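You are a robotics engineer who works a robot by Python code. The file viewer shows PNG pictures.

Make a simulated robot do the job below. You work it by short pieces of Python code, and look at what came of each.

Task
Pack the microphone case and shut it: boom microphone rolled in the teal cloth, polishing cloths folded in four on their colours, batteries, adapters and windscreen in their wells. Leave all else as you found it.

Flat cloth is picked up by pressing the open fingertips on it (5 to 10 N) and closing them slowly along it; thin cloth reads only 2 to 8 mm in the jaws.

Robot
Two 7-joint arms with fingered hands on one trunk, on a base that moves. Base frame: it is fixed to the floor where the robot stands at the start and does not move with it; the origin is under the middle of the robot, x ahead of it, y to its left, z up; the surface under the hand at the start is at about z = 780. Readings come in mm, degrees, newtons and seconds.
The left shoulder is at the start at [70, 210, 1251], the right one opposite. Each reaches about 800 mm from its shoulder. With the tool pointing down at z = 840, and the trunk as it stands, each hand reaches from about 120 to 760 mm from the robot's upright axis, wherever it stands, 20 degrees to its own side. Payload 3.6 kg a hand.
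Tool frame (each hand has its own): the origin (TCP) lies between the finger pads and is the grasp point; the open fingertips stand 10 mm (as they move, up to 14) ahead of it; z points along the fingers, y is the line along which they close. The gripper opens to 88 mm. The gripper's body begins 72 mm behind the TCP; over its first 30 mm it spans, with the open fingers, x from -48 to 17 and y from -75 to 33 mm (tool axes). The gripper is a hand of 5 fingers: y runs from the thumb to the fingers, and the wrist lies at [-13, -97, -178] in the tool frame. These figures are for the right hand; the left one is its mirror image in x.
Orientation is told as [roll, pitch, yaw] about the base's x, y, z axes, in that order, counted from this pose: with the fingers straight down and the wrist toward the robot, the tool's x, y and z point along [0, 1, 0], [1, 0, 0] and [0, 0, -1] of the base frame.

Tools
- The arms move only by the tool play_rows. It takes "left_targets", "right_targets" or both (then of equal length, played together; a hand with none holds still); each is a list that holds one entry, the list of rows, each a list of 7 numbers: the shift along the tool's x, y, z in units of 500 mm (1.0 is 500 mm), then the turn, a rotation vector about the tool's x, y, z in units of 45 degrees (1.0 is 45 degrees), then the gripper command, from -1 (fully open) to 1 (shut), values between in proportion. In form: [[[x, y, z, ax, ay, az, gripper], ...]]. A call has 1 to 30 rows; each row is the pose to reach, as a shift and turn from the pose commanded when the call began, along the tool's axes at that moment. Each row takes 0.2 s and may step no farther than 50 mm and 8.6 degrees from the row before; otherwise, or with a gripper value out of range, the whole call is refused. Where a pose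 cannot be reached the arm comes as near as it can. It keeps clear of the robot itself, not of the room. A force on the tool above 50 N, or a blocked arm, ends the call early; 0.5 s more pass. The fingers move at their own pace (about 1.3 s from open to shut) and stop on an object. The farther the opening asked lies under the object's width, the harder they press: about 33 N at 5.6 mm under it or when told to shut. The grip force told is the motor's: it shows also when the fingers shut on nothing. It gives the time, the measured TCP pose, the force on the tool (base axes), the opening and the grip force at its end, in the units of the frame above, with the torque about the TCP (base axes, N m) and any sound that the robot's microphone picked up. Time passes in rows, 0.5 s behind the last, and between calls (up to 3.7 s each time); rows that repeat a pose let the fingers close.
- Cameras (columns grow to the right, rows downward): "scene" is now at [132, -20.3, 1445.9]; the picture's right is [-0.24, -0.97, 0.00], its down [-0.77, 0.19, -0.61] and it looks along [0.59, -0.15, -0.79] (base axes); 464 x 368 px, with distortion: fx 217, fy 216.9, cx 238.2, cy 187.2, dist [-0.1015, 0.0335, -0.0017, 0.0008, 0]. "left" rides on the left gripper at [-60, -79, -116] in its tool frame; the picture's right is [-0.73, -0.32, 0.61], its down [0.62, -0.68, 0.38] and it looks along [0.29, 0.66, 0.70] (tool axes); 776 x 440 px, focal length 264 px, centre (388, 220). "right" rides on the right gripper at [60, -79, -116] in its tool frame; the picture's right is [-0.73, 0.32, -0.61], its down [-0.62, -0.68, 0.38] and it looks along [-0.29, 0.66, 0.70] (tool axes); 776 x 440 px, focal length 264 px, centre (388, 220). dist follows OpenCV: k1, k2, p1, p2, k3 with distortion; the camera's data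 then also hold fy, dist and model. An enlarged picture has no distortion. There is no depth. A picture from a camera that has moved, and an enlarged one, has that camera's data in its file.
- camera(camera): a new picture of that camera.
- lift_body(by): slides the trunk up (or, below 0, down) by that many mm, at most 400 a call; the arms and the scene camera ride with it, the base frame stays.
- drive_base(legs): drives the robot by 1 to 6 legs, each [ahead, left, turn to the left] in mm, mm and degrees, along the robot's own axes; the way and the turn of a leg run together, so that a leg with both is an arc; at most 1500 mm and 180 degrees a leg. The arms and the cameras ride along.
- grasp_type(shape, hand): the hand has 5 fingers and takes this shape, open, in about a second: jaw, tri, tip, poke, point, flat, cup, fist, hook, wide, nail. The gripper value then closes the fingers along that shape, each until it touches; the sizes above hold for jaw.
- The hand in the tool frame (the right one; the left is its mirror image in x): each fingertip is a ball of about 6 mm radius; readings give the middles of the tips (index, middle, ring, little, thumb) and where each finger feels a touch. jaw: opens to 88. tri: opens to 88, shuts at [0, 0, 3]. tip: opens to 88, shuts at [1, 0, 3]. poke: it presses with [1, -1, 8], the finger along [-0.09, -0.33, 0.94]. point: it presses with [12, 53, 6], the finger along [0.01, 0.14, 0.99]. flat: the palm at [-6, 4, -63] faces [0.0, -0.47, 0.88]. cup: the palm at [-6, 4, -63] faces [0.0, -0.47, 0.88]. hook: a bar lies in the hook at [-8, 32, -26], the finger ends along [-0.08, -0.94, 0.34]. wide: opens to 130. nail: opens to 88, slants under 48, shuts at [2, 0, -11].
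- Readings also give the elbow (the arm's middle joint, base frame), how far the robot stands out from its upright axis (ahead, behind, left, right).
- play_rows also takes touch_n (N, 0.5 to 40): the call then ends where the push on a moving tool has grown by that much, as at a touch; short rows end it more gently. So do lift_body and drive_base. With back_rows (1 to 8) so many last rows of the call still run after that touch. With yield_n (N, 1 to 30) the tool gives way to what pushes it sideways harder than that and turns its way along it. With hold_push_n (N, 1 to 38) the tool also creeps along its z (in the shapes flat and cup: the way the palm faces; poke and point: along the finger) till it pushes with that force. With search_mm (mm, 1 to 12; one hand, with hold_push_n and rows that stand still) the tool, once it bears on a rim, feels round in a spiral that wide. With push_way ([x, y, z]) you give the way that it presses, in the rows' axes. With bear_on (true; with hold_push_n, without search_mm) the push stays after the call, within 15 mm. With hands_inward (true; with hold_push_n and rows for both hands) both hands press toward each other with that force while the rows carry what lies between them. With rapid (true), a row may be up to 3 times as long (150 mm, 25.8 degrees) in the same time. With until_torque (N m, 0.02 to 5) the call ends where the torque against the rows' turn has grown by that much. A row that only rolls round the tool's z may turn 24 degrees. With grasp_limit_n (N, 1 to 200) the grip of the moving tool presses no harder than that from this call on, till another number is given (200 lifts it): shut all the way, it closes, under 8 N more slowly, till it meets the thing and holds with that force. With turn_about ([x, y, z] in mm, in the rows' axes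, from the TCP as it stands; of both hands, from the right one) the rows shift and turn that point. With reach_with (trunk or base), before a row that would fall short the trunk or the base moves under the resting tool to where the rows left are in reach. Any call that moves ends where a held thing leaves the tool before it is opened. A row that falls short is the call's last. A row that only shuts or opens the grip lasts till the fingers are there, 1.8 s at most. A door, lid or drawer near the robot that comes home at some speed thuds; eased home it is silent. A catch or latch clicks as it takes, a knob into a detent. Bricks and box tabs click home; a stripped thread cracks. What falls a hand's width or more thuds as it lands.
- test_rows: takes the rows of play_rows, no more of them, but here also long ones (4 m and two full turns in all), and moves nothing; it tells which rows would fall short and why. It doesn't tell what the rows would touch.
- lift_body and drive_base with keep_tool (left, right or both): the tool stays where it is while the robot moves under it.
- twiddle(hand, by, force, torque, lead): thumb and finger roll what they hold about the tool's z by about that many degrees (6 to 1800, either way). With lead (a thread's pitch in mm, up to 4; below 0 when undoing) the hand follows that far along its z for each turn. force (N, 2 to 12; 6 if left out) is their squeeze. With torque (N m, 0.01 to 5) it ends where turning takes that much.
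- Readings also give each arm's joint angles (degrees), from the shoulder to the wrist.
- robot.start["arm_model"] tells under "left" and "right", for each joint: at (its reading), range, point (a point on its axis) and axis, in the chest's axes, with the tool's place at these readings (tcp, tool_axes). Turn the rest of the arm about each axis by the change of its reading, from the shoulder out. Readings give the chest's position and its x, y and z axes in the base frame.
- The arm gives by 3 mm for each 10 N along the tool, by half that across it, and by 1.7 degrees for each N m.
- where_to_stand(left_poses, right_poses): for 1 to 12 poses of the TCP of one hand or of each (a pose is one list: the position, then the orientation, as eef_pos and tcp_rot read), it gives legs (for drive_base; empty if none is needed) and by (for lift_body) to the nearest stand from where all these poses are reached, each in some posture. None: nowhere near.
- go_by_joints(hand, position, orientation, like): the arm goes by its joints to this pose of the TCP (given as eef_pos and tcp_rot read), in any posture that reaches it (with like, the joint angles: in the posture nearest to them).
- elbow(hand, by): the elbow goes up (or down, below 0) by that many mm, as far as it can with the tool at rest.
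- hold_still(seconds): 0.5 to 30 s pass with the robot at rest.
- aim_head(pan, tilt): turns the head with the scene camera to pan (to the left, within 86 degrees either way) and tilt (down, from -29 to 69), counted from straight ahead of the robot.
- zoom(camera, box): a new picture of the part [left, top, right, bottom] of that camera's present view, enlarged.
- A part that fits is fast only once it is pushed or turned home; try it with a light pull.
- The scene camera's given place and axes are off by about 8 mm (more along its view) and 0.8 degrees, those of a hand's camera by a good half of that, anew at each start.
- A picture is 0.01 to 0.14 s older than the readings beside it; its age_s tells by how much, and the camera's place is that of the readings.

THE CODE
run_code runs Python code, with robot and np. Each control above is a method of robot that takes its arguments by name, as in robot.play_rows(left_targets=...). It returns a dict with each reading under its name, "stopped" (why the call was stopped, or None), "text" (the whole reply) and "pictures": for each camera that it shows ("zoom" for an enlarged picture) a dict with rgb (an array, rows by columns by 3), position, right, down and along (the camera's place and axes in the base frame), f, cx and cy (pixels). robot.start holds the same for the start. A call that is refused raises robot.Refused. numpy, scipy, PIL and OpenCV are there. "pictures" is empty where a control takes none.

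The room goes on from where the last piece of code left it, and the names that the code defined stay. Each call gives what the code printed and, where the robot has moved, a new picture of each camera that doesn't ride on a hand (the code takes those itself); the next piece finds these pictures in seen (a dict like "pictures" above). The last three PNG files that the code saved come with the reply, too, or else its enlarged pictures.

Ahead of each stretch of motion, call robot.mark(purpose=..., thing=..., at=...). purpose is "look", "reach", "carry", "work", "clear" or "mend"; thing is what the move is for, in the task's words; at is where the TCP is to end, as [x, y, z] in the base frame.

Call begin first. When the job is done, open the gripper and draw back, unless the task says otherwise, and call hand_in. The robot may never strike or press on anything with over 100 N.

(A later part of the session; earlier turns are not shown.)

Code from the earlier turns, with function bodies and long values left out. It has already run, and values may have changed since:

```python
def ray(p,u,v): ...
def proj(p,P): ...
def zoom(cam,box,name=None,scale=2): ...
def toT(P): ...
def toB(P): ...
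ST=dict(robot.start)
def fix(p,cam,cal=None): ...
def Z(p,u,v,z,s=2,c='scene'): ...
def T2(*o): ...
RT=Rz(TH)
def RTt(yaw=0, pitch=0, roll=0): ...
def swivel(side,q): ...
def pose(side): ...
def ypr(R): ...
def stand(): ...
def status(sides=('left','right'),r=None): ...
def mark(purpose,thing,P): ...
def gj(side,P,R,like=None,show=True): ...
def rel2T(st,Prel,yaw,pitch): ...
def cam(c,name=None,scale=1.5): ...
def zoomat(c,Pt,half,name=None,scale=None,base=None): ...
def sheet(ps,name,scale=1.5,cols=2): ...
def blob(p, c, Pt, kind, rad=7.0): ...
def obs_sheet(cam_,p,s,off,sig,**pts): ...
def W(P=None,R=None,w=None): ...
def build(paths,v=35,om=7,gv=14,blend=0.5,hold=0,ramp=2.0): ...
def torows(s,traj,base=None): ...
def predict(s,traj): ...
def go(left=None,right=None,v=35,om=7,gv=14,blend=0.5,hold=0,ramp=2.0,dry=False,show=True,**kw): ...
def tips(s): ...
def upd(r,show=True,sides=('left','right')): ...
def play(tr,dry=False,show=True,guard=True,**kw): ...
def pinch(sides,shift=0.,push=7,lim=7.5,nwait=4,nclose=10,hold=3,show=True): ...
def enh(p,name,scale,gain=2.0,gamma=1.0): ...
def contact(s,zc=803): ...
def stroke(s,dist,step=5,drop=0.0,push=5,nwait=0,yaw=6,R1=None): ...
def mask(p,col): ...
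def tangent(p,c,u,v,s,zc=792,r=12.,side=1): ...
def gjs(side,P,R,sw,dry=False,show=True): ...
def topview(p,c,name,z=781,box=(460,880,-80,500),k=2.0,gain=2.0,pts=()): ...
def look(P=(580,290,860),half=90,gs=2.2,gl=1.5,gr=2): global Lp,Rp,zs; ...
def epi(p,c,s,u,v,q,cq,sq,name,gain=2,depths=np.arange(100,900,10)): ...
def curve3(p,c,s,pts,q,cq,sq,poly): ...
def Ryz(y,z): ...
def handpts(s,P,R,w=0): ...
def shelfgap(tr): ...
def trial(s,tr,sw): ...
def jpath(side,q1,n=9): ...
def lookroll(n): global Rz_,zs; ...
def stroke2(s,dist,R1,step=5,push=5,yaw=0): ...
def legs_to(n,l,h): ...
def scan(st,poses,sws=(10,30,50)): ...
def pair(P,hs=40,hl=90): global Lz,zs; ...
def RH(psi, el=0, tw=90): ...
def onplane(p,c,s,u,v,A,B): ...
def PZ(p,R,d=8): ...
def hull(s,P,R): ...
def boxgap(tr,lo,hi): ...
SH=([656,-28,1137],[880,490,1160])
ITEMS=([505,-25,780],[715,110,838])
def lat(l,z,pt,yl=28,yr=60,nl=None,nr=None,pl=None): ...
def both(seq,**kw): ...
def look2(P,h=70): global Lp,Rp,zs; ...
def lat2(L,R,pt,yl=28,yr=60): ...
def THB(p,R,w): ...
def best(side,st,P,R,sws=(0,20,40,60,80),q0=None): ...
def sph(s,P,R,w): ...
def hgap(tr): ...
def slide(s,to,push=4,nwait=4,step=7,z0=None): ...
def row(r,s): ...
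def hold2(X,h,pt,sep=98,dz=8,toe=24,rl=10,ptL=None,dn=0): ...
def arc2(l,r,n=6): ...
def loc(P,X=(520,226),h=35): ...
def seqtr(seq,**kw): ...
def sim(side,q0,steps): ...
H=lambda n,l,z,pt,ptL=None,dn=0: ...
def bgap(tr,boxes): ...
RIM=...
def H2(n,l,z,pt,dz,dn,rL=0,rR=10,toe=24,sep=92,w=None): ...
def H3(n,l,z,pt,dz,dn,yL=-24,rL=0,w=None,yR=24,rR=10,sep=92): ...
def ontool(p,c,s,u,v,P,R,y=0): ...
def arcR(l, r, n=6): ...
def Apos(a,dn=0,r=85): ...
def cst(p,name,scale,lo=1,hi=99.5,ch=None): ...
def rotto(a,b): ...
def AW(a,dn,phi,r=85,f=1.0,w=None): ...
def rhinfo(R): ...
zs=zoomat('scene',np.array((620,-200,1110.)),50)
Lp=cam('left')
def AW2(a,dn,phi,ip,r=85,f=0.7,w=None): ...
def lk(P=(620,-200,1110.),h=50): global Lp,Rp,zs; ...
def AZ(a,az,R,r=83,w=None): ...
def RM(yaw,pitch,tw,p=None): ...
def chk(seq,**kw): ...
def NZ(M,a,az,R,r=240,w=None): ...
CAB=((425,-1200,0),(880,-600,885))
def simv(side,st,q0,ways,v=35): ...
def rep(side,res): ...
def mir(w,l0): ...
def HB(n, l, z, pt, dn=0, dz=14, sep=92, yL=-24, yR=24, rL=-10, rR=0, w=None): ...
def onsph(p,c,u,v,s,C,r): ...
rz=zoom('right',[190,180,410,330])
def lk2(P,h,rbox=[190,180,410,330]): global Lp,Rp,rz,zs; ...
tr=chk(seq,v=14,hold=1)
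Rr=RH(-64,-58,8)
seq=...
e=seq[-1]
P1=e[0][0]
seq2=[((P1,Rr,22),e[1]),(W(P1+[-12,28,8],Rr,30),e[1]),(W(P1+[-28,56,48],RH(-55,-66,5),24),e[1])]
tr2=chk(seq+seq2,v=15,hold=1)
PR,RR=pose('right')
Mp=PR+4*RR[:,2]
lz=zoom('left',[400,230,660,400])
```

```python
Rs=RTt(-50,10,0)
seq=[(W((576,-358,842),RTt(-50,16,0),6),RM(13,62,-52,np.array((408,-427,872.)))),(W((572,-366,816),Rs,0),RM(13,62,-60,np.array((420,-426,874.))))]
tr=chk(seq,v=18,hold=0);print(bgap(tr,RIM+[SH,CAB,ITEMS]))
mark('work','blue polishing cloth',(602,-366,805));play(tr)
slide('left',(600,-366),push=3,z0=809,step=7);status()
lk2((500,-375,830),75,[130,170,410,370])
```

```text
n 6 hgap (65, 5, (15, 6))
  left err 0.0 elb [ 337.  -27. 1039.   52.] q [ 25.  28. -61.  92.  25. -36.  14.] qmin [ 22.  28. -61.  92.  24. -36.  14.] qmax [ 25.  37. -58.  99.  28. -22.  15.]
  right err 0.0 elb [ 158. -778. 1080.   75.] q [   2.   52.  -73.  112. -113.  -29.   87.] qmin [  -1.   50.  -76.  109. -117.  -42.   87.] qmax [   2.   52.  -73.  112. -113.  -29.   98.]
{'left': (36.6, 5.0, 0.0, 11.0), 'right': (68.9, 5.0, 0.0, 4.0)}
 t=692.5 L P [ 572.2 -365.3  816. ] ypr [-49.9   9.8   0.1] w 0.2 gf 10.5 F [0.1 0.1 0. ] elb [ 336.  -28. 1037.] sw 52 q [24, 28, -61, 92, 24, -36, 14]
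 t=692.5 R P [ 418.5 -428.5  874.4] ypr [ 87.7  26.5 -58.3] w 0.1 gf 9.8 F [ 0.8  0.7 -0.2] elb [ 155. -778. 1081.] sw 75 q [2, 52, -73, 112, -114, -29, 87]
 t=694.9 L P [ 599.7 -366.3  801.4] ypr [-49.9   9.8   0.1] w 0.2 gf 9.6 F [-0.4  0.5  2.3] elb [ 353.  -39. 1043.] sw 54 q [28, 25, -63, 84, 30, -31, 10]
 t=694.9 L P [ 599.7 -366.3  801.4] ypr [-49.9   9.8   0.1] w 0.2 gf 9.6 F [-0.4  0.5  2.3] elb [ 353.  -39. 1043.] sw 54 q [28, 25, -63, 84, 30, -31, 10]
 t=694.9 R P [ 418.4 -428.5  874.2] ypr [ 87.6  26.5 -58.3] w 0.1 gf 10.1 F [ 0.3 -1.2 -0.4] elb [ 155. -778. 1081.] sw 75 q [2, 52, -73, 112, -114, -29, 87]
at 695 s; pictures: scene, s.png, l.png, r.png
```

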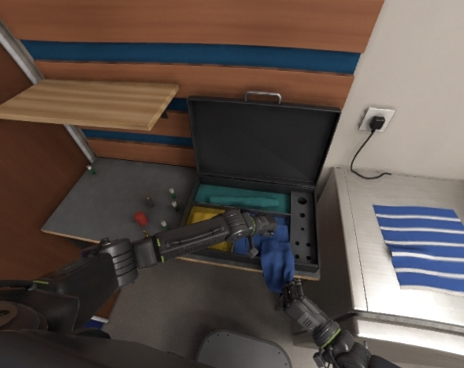

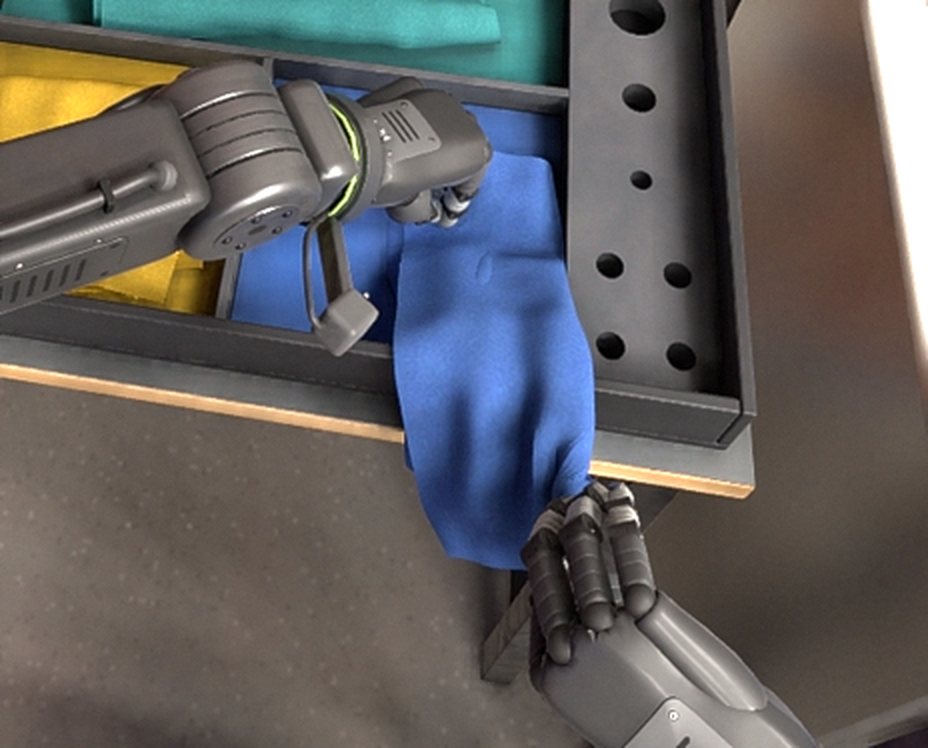

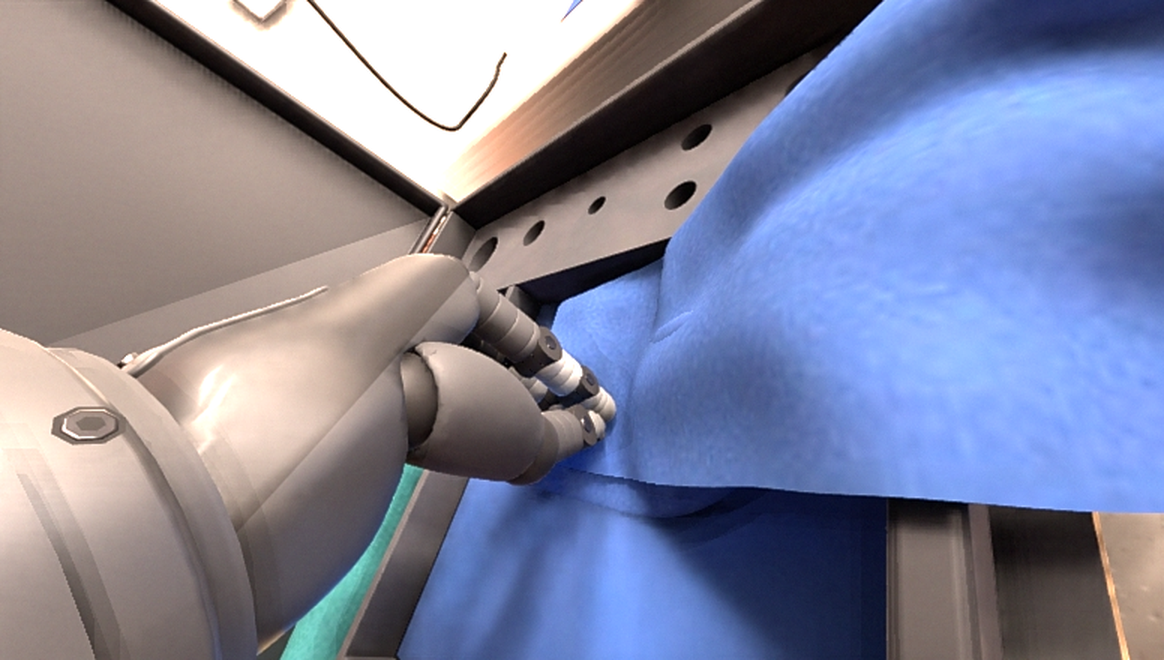

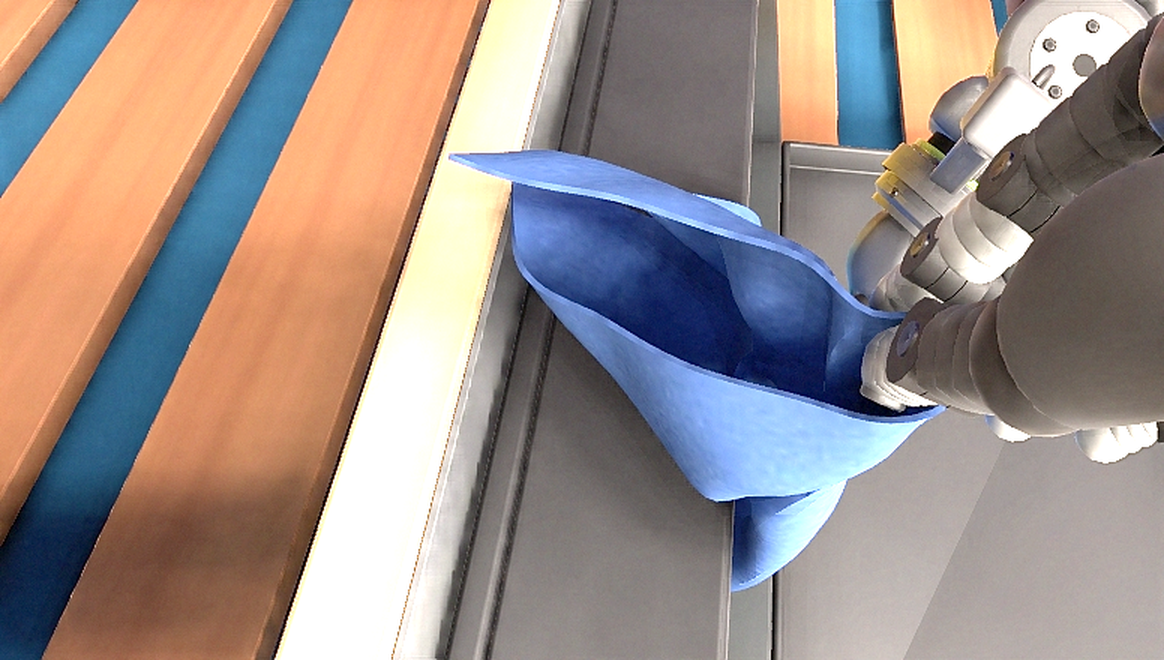

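```python
print('A',T2((zs,'scene',2,450,556),(rz,'right',1.5,448,157)))
print('D',T2((zs,'scene',2,406,462),(rz,'right',1.5,512,180)))
PR,RR=pose('right');Mp=PR+4*RR[:,2];print(Mp)
z2=zoomat('scene',np.array((445,-375,800.)),30);enh(z2,'s.png',2,2.0)
r2=zoom('right',[220,200,330,300]);enh(r2,'r.png',1.5,3.0,0.9)
lz=zoom('left',[340,270,640,440]);enh(lz,'l.png',1.5,2.6,0.8)
```

```text
A (array([ 417.6, -385.4,  783. ]), [1.1, 1.1])
D (array([ 459.3, -359.4,  779.4]), [0.4, 0.4])
[ 421.8 -427.7  872.3]
at 695 s; pictures: s.png, r.png, l.png
```

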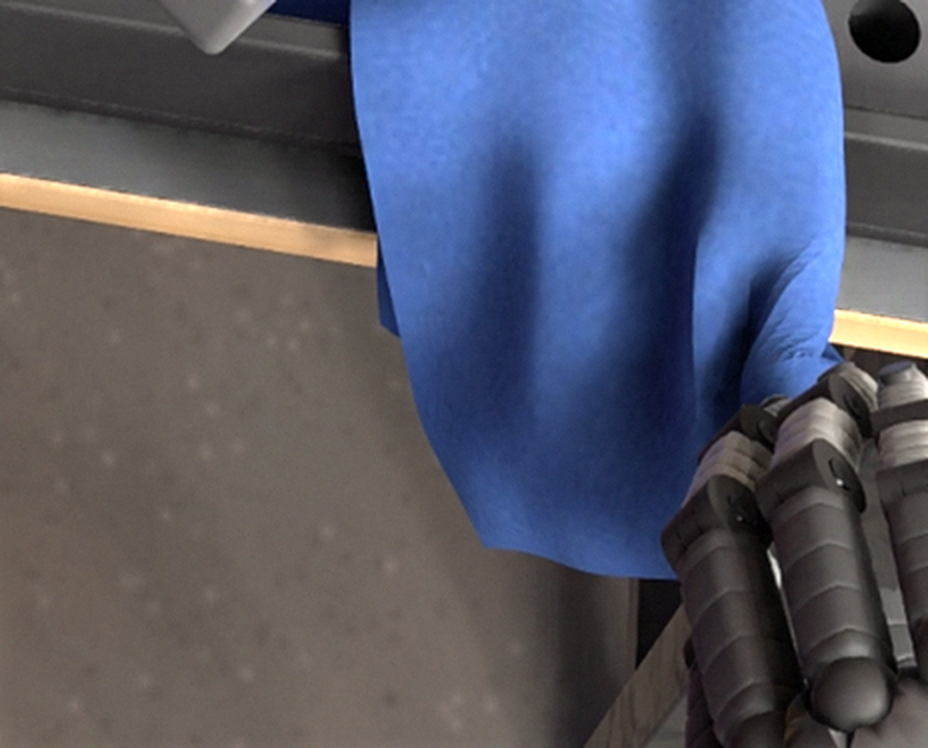

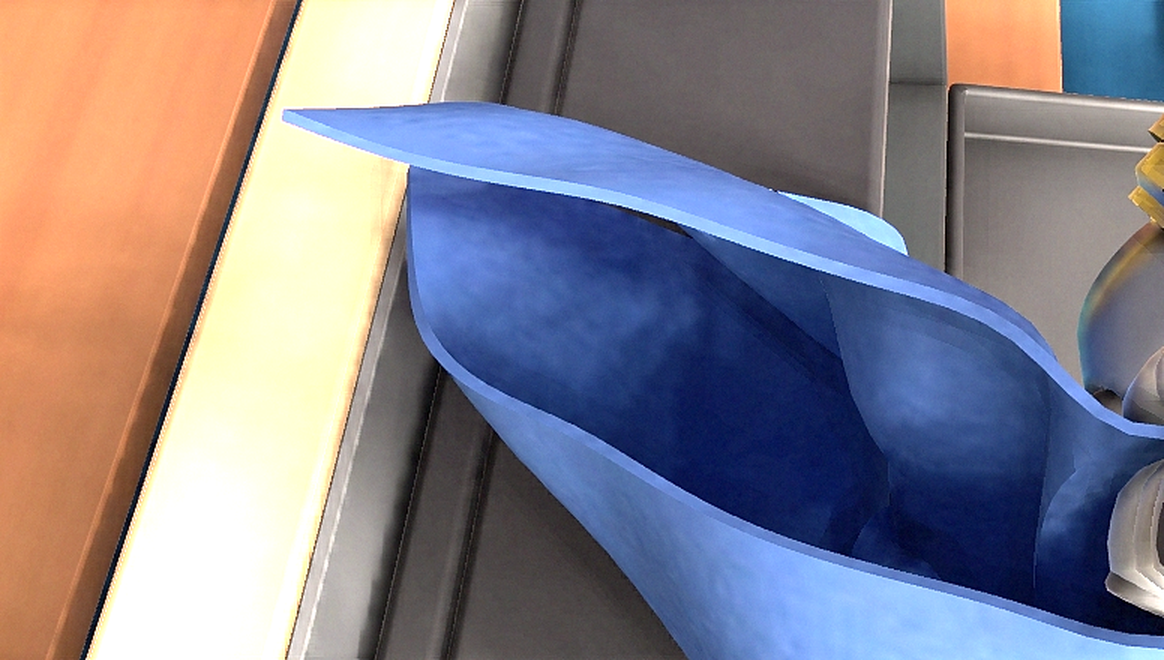

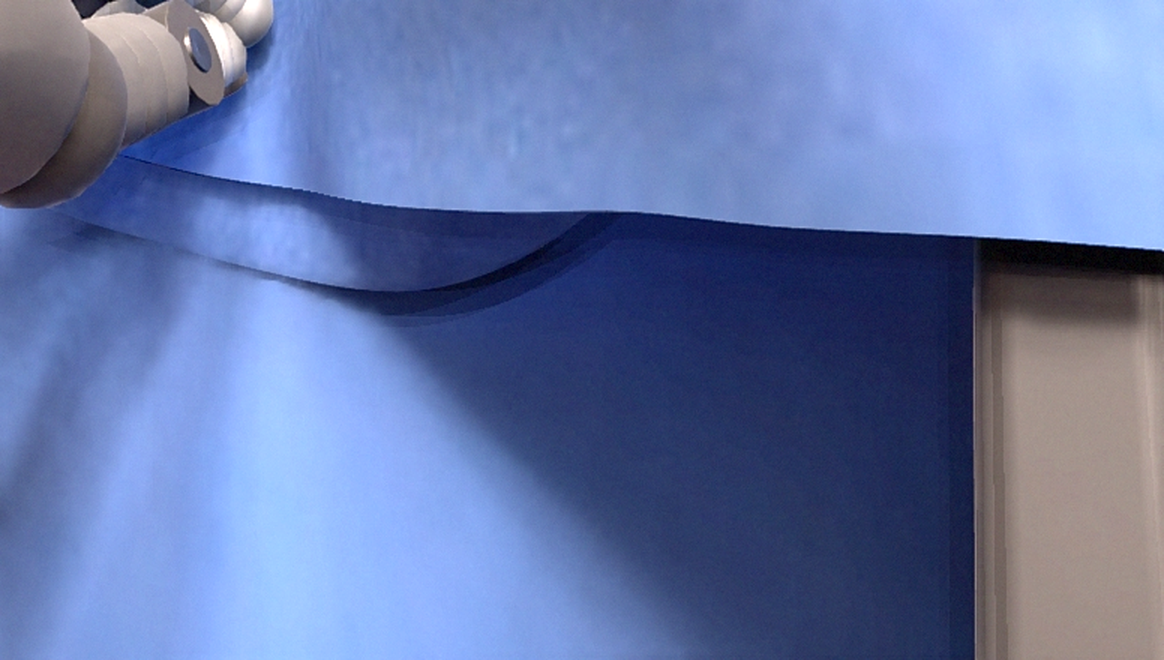

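```python
mark('work','blue polishing cloth',(623,-366,802))
slide('left',(623,-366),push=2.5,nwait=1,step=6);status()
lk2((470,-375,815),50,[130,170,410,370])
```

```text
t=696.9 L P [ 623.4 -366.1  801.7] ypr [-49.9   9.8   0.1] w 0.2 gf 10.5 F [-2.1 -0.2  2.9] elb [ 371.  -49. 1054.] sw 57 q [32, 24, -65, 78, 35, -29, 7]
 t=696.9 L P [ 623.4 -366.1  801.7] ypr [-49.9   9.8   0.1] w 0.2 gf 10.5 F [-2.1 -0.2  2.9] elb [ 371.  -49. 1054.] sw 57 q [32, 24, -65, 78, 35, -29, 7]
 t=696.9 R P [ 418.6 -428.4  874.3] ypr [ 87.6  26.5 -58.3] w 0.1 gf 10.2 F [ 0.2  0.8 -0.6] elb [ 155. -778. 1081.] sw 75 q [2, 52, -73, 112, -114, -29, 87]
at 697 s; pictures: scene, s.png, l.png, r.png
```

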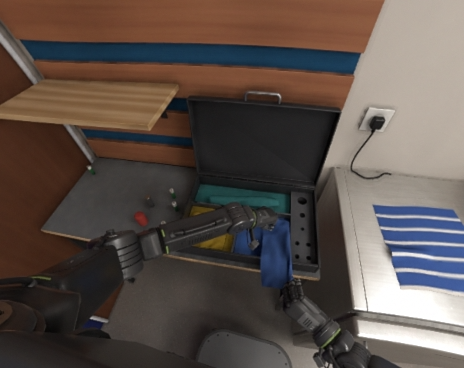

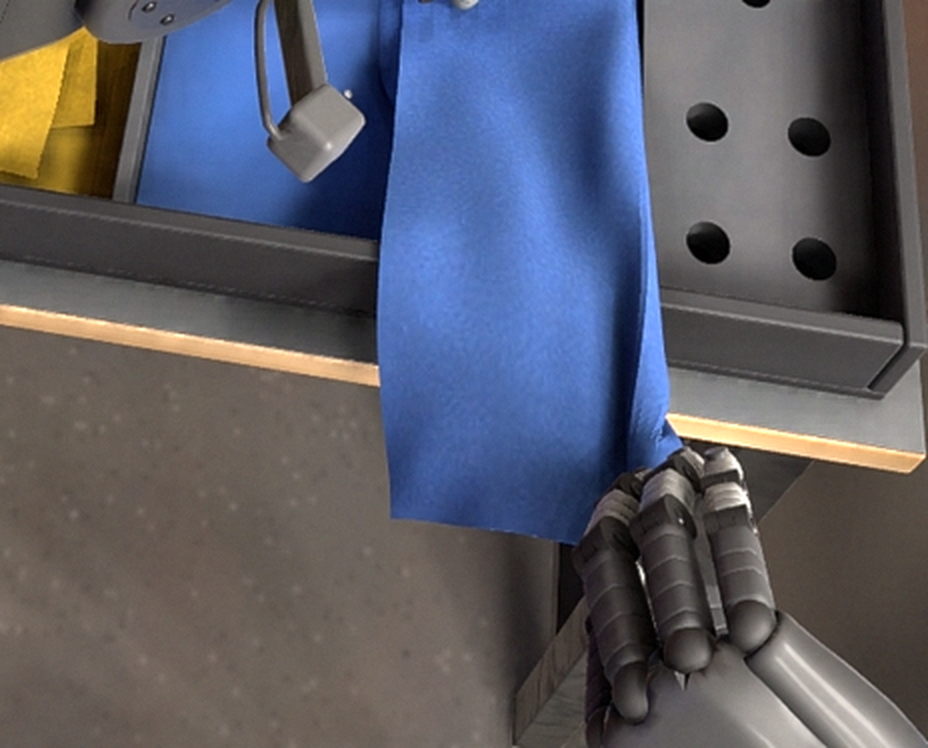

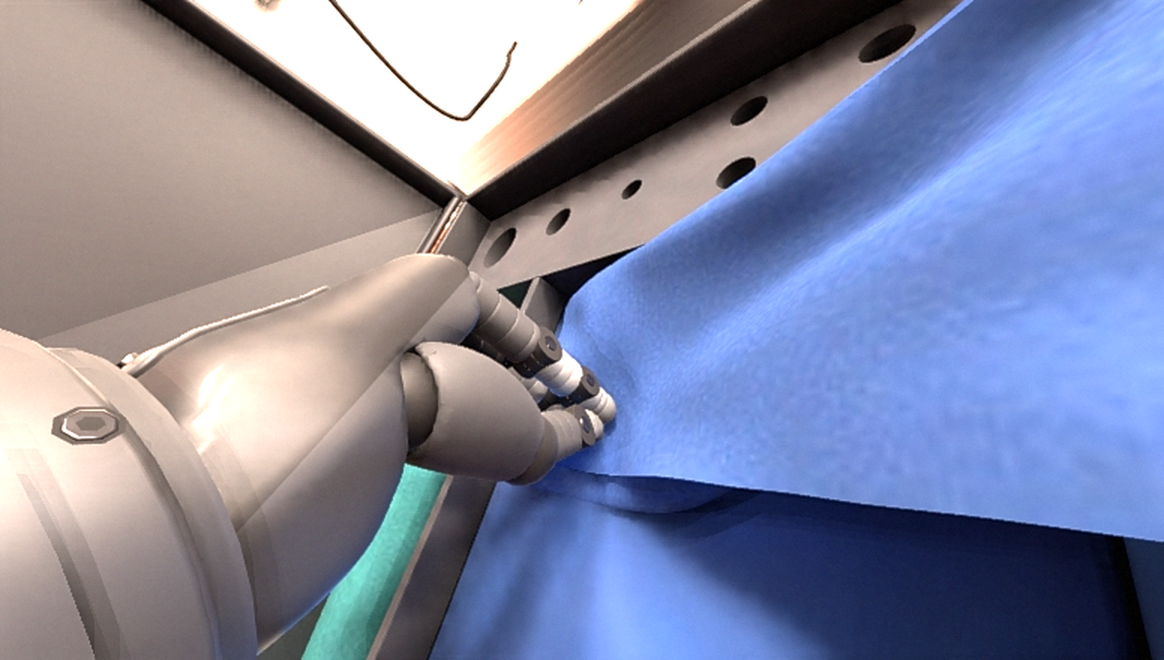

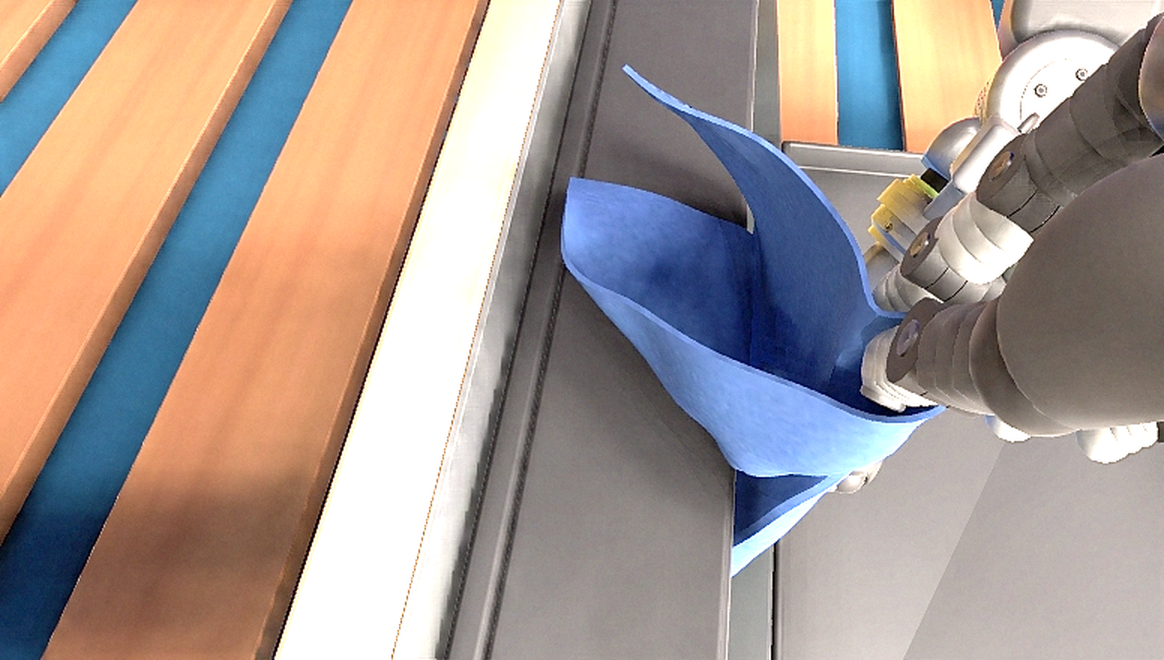

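```python
A,e=T2((zs,'scene',2,391,518),(rz,'right',1.5,624,67));print('A',A,e)
def rayT(p,c,u,v,s):
    o,d=ray(fix(p,c),u/s,v/s);return toT(o),RT.T@d
def onn(p,c,u,v,s,n):
    o,d=rayT(p,c,u,v,s);return o+d*(n-o[0])/d[0]
rimD=onn(rz,'right',752,234,1.5,490);print('rim',rimD)
for n in (455,460,465,470,475,480):
    X=onn(rz,'right',570,178,1.5,n);print(X.round(),'MD',np.linalg.norm(X-Mp).round(),'over',np.linalg.norm(X-rimD).round(),(proj(fix(zs,'scene'),toB(X))*2).round())
print('A over',np.linalg.norm(A-[490,-348,839]),np.linalg.norm(A-Mp))
```

```text
A [ 419.4 -358.5  811. ] [1.3, 1.3]
rim [ 490.  -355.9  834.8]
[ 455. -363.  794.] MD 107.0 over 54.0 [413. 419.]
[ 460. -359.  793.] MD 112.0 over 52.0 [403. 403.]
[ 465. -355.  791.] MD 117.0 over 50.0 [393. 388.]
[ 470. -351.  789.] MD 123.0 over 50.0 [382. 373.]
[ 475. -347.  788.] MD 128.0 over 50.0 [372. 358.]
[ 480. -343.  786.] MD 134.0 over 51.0 [362. 343.]
A over 76.62958222696577 92.51164964361536
at 697 s; pictures: none, as the robot has not moved
```

```python
Rg=RTt(-45,68,0);Gp=np.array([432,-368,821.])
pre=Gp-50*Rg[:,2]+[0,0,-14]
ws=[W((621,-363,845),RTt(-50,10,0),4),W((540,-330,895),RTt(-48,25,0),20),W((430,-310,880),RTt(-45,52,0),30),W(pre,Rg,30)]
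tr=build({'left':ws},v=35,hold=1);chk(tr);print(bgap(tr,RIM+[SH,CAB,ITEMS]))
o=predict('left',tr['left']);print(o[::2].round())
tr2=build({'left':ws+[W(Gp,Rg,30),W(Gp+[32,0,22],Rg,0)]},v=35,hold=1);chk(tr2);print(bgap(tr2,RIM+[SH,CAB,ITEMS]))
```

```text
n 14 hgap (57, 11, (5, 5))
  left err 0.0 elb [  93.  -66. 1009.   -1.] q [-26.  14. -26.  80. -13.  55.  10.] qmin [-31.  14. -64.  80. -13. -35.   8.] qmax [ 33.  40. -25. 116.  35.  55.  25.]
{'left': (11.8, 0.0, 4.0, 3.0)}
[[ 372.  -45. 1054.   57.    0.   33.   25.  -64.   81.   35.  -31.    8.]
 [ 353.  -12. 1056.   56.    0.   29.   31.  -61.   95.   30.  -35.   13.]
 [ 289.   32. 1049.   54.    0.   14.   39.  -52.  111.   16.  -30.   21.]
 [ 198.   40. 1037.   46.    0.   -8.   38.  -40.  116.   -2.  -13.   25.]
 [ 107.   12. 1035.   32.    0.  -27.   29.  -28.  112.  -12.   12.   21.]
 [  82.  -38. 1021.   12.    0.  -30.   19.  -25.   94.  -13.   40.   14.]
 [  93.  -66. 1009.   -1.    0.  -26.   14.  -26.   80.  -13.   55.   10.]]
n 17 hgap (38, 12, (5, 5))
  left err 0.0 elb [133. -86. 993.   3.] q [-18.  11. -27.  80. -14.  47.  14.] qmin [-31.  10. -64.  77. -14. -35.   8.] qmax [ 33.  40. -25. 116.  35.  53.  25.]
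{'left': (4.2, 15.0, 0.0, 2.0)}
at 697 s; pictures: none, as the robot has not moved
```

```python
mark('reach','blue polishing cloth',pre);play(tr);status()
lk2((450,-375,815),50,[130,170,410,370])
```

```text
t=701.0 L P [ 398.9 -334.8  825.5] ypr [-44.6  68.1  -0.4] w 30.1 gf 0.0 F [-0.4 -0.   0.4] elb [ 101.  -59. 1010.] sw 3 q [-25, 16, -29, 80, -8, 55, 7]
 t=701.0 L P [ 398.9 -334.8  825.5] ypr [-44.6  68.1  -0.4] w 30.1 gf 0.0 F [-0.4 -0.   0.4] elb [ 101.  -59. 1010.] sw 3 q [-25, 16, -29, 80, -8, 55, 7]
 t=701.0 R P [ 418.  -428.4  874.5] ypr [ 87.7  26.5 -58.3] w 0.1 gf 9.6 F [-0.3 -0.2  0.4] elb [ 155. -778. 1081.] sw 75 q [2, 52, -73, 112, -114, -29, 87]
at 701 s; pictures: scene, s.png, l.png, r.png
```

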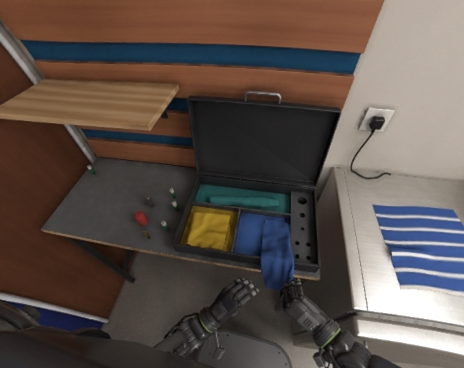

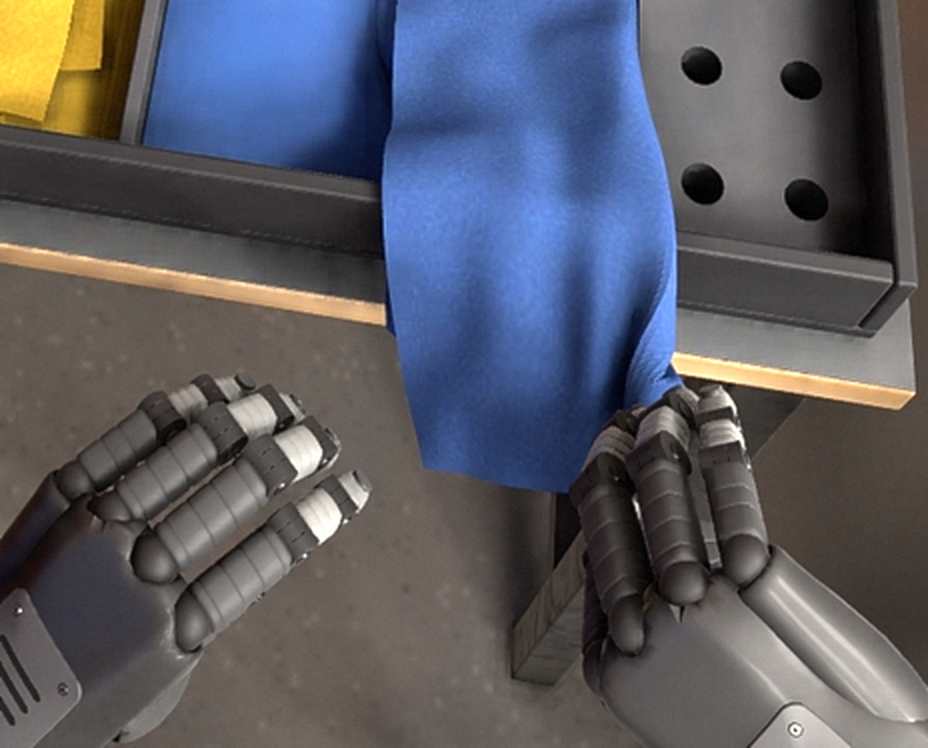

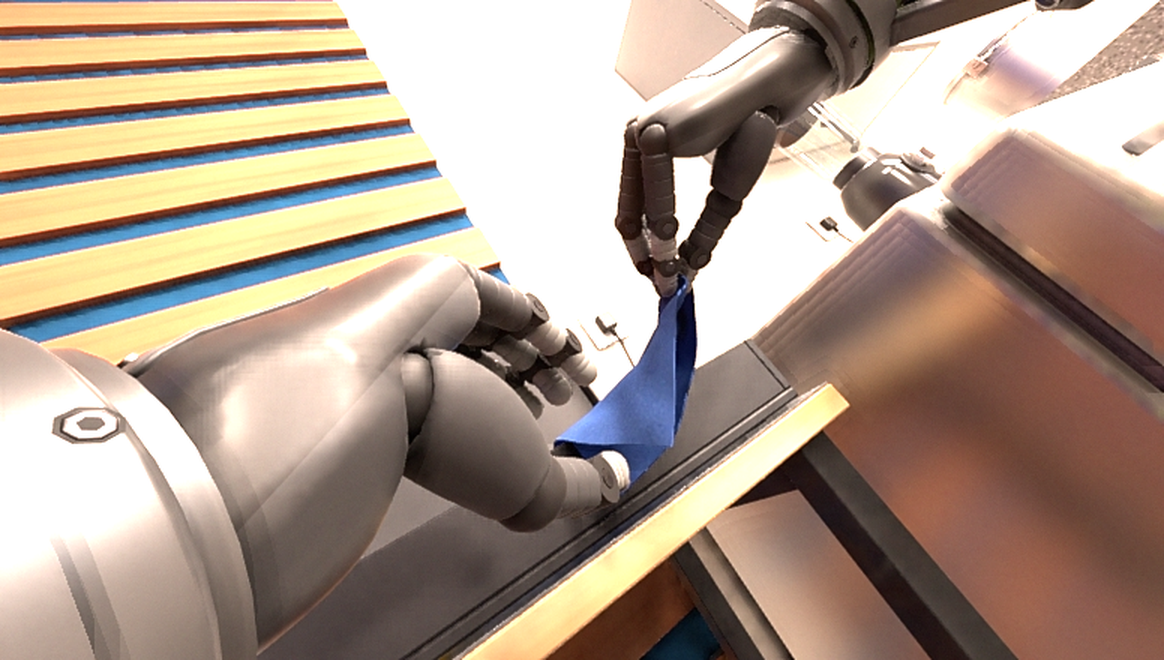

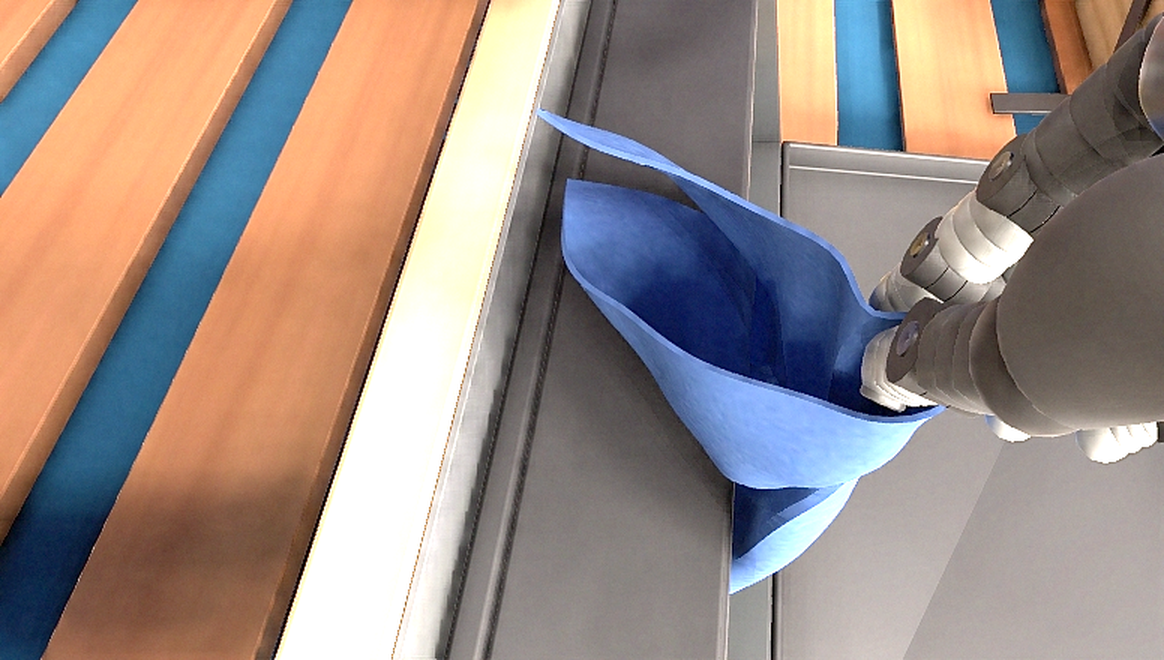

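```python
A,e=T2((zs,'scene',2,423,468),(rz,'right',1.5,538,110),(Lp,'left',1.5,673,447));print('A',A,e)
D,e=T2((zs,'scene',2,386,325),(rz,'right',1.5,567,179));print('D',D,e)
print('A side',curve3(zs,'scene',2,[(415,430),(402,390),(394,340),(386,290),(383,240),(382,195)],Lp,'left',1.5,[(673,447),(640,444),(600,444),(575,443),(553,441)]).round())
print('A top',curve3(zs,'scene',2,[(450,471),(490,482),(530,490),(565,492)],rz,'right',1.5,[(538,110),(600,148),(670,170),(750,210),(830,250),(860,295)]).round())
lz=zoom('left',[350,170,510,340]);enh(lz,'l.png',1.5,3.0,0.8)
```

```text
A [ 421.1 -368.9  796.2] [1.8, 1.8, 1.9]
D [ 465.9 -353.2  789.7] [0.9, 0.9]
A side [[ 429. -365.  802.    0.]
 [ 439. -359.  809.    0.]
 [ 453. -355.  815.    0.]
 [ 466. -350.  822.    0.]
 [ 481. -347.  829.    0.]
 [ 494. -345.  835.    0.]]
A top [[ 418. -377.  802.    0.]
 [ 414. -389.  816.    0.]
 [ 409. -400.  832.    0.]
 [ 408. -409.  844.    0.]]
at 701 s; pictures: l.png
```

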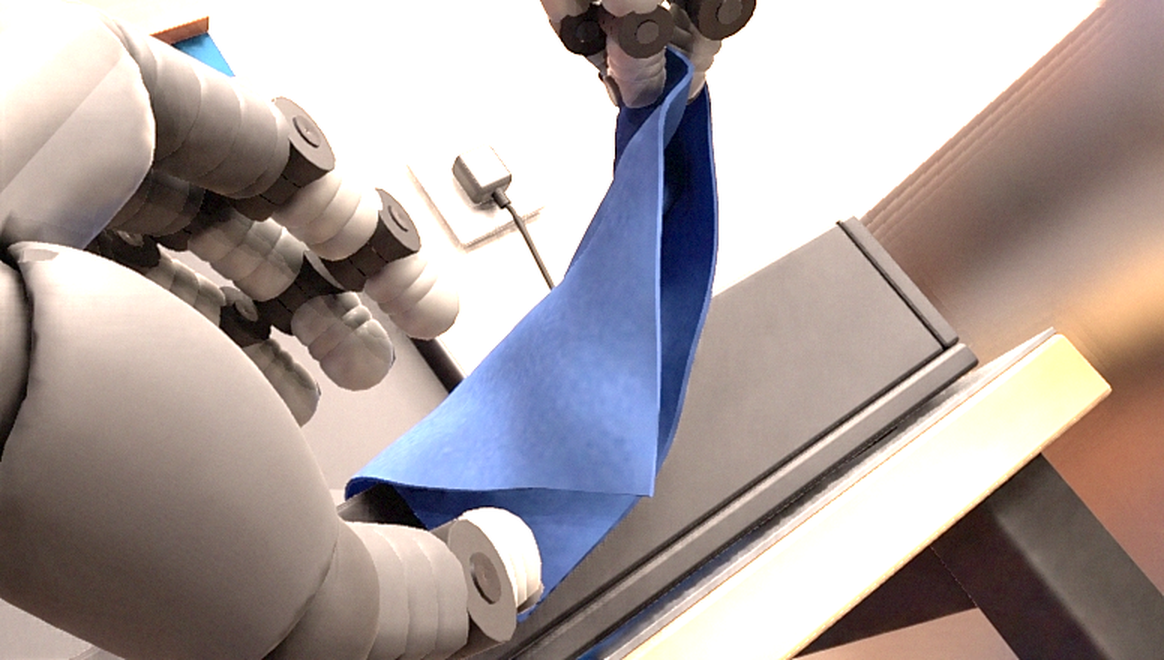

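```python
Gp=np.array([429,-375,812.])
def selfd(st,P,R):
    X,r=sph('left',P,R,30);return (np.linalg.norm(X[:,:2]-np.array(st[:2]),axis=1)-r).min().round()
for st in [stand(),(70,-339,-5,1292),(90,-260,-5,1292),(90,-200,-5,1260)]:
  for R in [RH(-15,-10,50),RH(-28,-12,45)]:
    ws=[W(Gp-45*R[:,2],R,36),W(Gp,R,36),W((452,-368,852),RTt(-35,70,0),0)]
    print(np.round(st),rhinfo(R),'self',selfd(st,Gp,R),'hgap',hgap({'left':[(Gp,R,36)]}));rep('left',simv('left',st,ST['left_joint angles'],ws))
```

```text
[ 109. -339.   -5. 1292.] [-15. -10.  50.] self 77.0 hgap (12, 0, (15, 15))
   l err 6.4 marg 0.0 [  82. -250. 1030.  -88.] [-28. -23. -11.  54.  10.  80.  20.]
   l err 5.1 marg 0.0 [ 125. -254. 1017.  -74.] [-18. -23. -12.  46.  14.  81.  18.]
   l err 0.0 marg 1.0 [  98. -120. 1000.  -21.] [-24.   3. -23.  81. -12.  49.   4.]
[ 109. -339.   -5. 1292.] [-28. -12.  45.] self 69.0 hgap (47, 0, (15, 15))
   l err 0.0 marg 9.0 [  73. -185. 1014.  -70.] [-28.  -9. -23.  63.  15.  72.  17.]
   l err 0.0 marg 9.0 [ 112. -204. 1004.  -59.] [-20. -12. -22.  54.  15.  72.  17.]
   l err 0.0 marg 10.0 [ 107. -105.  998.  -15.] [-22.   7. -27.  81.  -5.  48.  -0.]
[  70 -339   -5 1292] [-15. -10.  50.] self 113.0 hgap (12, 0, (15, 15))
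   l err 0.0 marg 0.0 [  76. -252. 1019.  -77.] [-20. -23. -11.  49.  13.  81.  19.]
   l err 2.0 marg 0.0 [ 121. -257. 1012.  -65.] [-11. -23. -11.  40.  16.  81.  18.]
   l err 0.0 marg 1.0 [  91. -119.  992.  -10.] [-18.   4. -24.  78.  -9.  47.   5.]
[  70 -339   -5 1292] [-28. -12.  45.] self 108.0 hgap (47, 0, (15, 15))
   l err 0.0 marg 13.0 [  56. -189. 1006.  -58.] [-24. -10. -22.  62.  15.  68.  18.]
   l err 0.0 marg 10.0 [  99. -208.  999.  -49.] [-15. -13. -21.  52.  16.  69.  18.]
   l err 0.0 marg 11.0 [  97. -109.  991.   -6.] [-17.   6. -27.  78.  -4.  47.   1.]
[  90 -260   -5 1292] [-15. -10.  50.] self 136.0 hgap (12, 0, (15, 15))
   l err 29.1 marg 0.0 [  90. -180. 1024.  -68.] [-22. -23. -26.  50.  23.  77.   8.]
   l err 31.4 marg 0.0 [ 132. -185. 1016.  -55.] [-13. -23. -28.  43.  30.  77.   6.]
   l err 0.0 marg 1.0 [134. -63. 987. -16.] [-12.   1. -39.  71.   8.  47. -15.]
[  90 -260   -5 1292] [-28. -12.  45.] self 108.0 hgap (47, 0, (15, 15))
   l err 0.0 marg 4.0 [ 102. -163. 1013.  -66.] [-19. -19. -24.  46.  13.  77.  13.]
   l err 1.8 marg 0.0 [ 157. -184. 1013.  -58.] [ -8. -23. -21.  32.  14.  80.  13.]
   l err 0.0 marg 1.0 [117. -84. 991. -26.] [-16.  -3. -31.  71.  -5.  47.  -6.]
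[  90 -200   -5 1260] [-15. -10.  50.] self 181.0 hgap (12, 0, (15, 15))
   l err 35.9 marg 1.0 [ 109. -121.  987.  -46.] [-16. -21. -46.  50.  42.  80.  -6.]
   l err 40.2 marg 1.0 [ 151. -126.  982.  -32.] [ -7. -21. -50.  45.  51.  80.  -7.]
   l err 0.0 marg 1.0 [177.  -9. 952.  -2.] [ -3.   2. -58.  73.  37.  47. -37.]
[  90 -200   -5 1260] [-28. -12.  45.] self 144.0 hgap (47, 0, (15, 15))
   l err 0.0 marg 1.0 [ 117. -121.  985.  -52.] [-15. -22. -38.  44.  26.  79.   1.]
   l err 7.1 marg 0.0 [ 165. -134.  985.  -35.] [ -5. -23. -45.  35.  38.  80.  -0.]
   l err 0.0 marg 1.0 [156. -22. 954. -11.] [ -7.  -1. -50.  73.  25.  44. -30.]
at 701 s; pictures: none, as the robot has not moved
```

```python
Rs=RTt(-62,12,0)
ws=[W((425,-318,880),RTt(-48,50,0),14),W((490,-340,892),RTt(-56,24,0),2),W((524,-358,852),Rs,0)]
tr=build({'left':ws},v=35,hold=1);chk(tr);print(bgap(tr,RIM+[SH,CAB,ITEMS]))
tr2=build({'left':ws+[W((521,-357,801),Rs,0)]},v=35,hold=1);print(bgap(tr2,RIM))
print(hgap({'left':[(np.array((521,-357,801.)),Rs,0)],'right':[(*RM(13,62,-40,np.array((455,-440,868.)))[:2],0)]}),hgap({'left':[(np.array((524,-358,852.)),Rs,0)],'right':[(*RM(13,62,-55,np.array((425,-430,872.)))[:2],0)]}))
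mark('reach','blue polishing cloth',ws[-1][0]);play(tr);status()
lk2((500,-375,815),60,[130,170,410,370])
```

```text
n 12 hgap (57, 0, (5, 5))
  left err 0.0 elb [ 363.   23. 1086.   69.] q [ 35.  39. -77. 105.  31. -31.  17.] qmin [-29.  17. -77.  84.  -9. -31.   8.] qmax [ 35.  45. -29. 119.  31.  51.  27.]
{'left': (15.0, 9.0, 0.0, 4.0)}
{'left': (-6.1, 11.0, 0.0, 10.0)}
(74, 0, (8, 0)) (93, 0, (5, 2))
 t=704.9 L P [ 523.  -357.9  850.7] ypr [-61.8  12.1  -0.1] w 0.1 gf 9.9 F [ 0.7 -0.7  0.3] elb [ 354.   21. 1081.] sw 67 q [33, 39, -75, 105, 31, -31, 15]
 t=704.9 L P [ 523.  -357.9  850.7] ypr [-61.8  12.1  -0.1] w 0.1 gf 9.9 F [ 0.7 -0.7  0.3] elb [ 354.   21. 1081.] sw 67 q [33, 39, -75, 105, 31, -31, 15]
 t=704.9 R P [ 418.5 -428.2  874.3] ypr [ 87.6  26.5 -58.3] w 0.1 gf 9.7 F [ 0.5  0.1 -1.3] elb [ 155. -778. 1081.] sw 75 q [2, 52, -73, 112, -114, -29, 87]
at 708 s; pictures: scene, s.png, l.png, r.png
```

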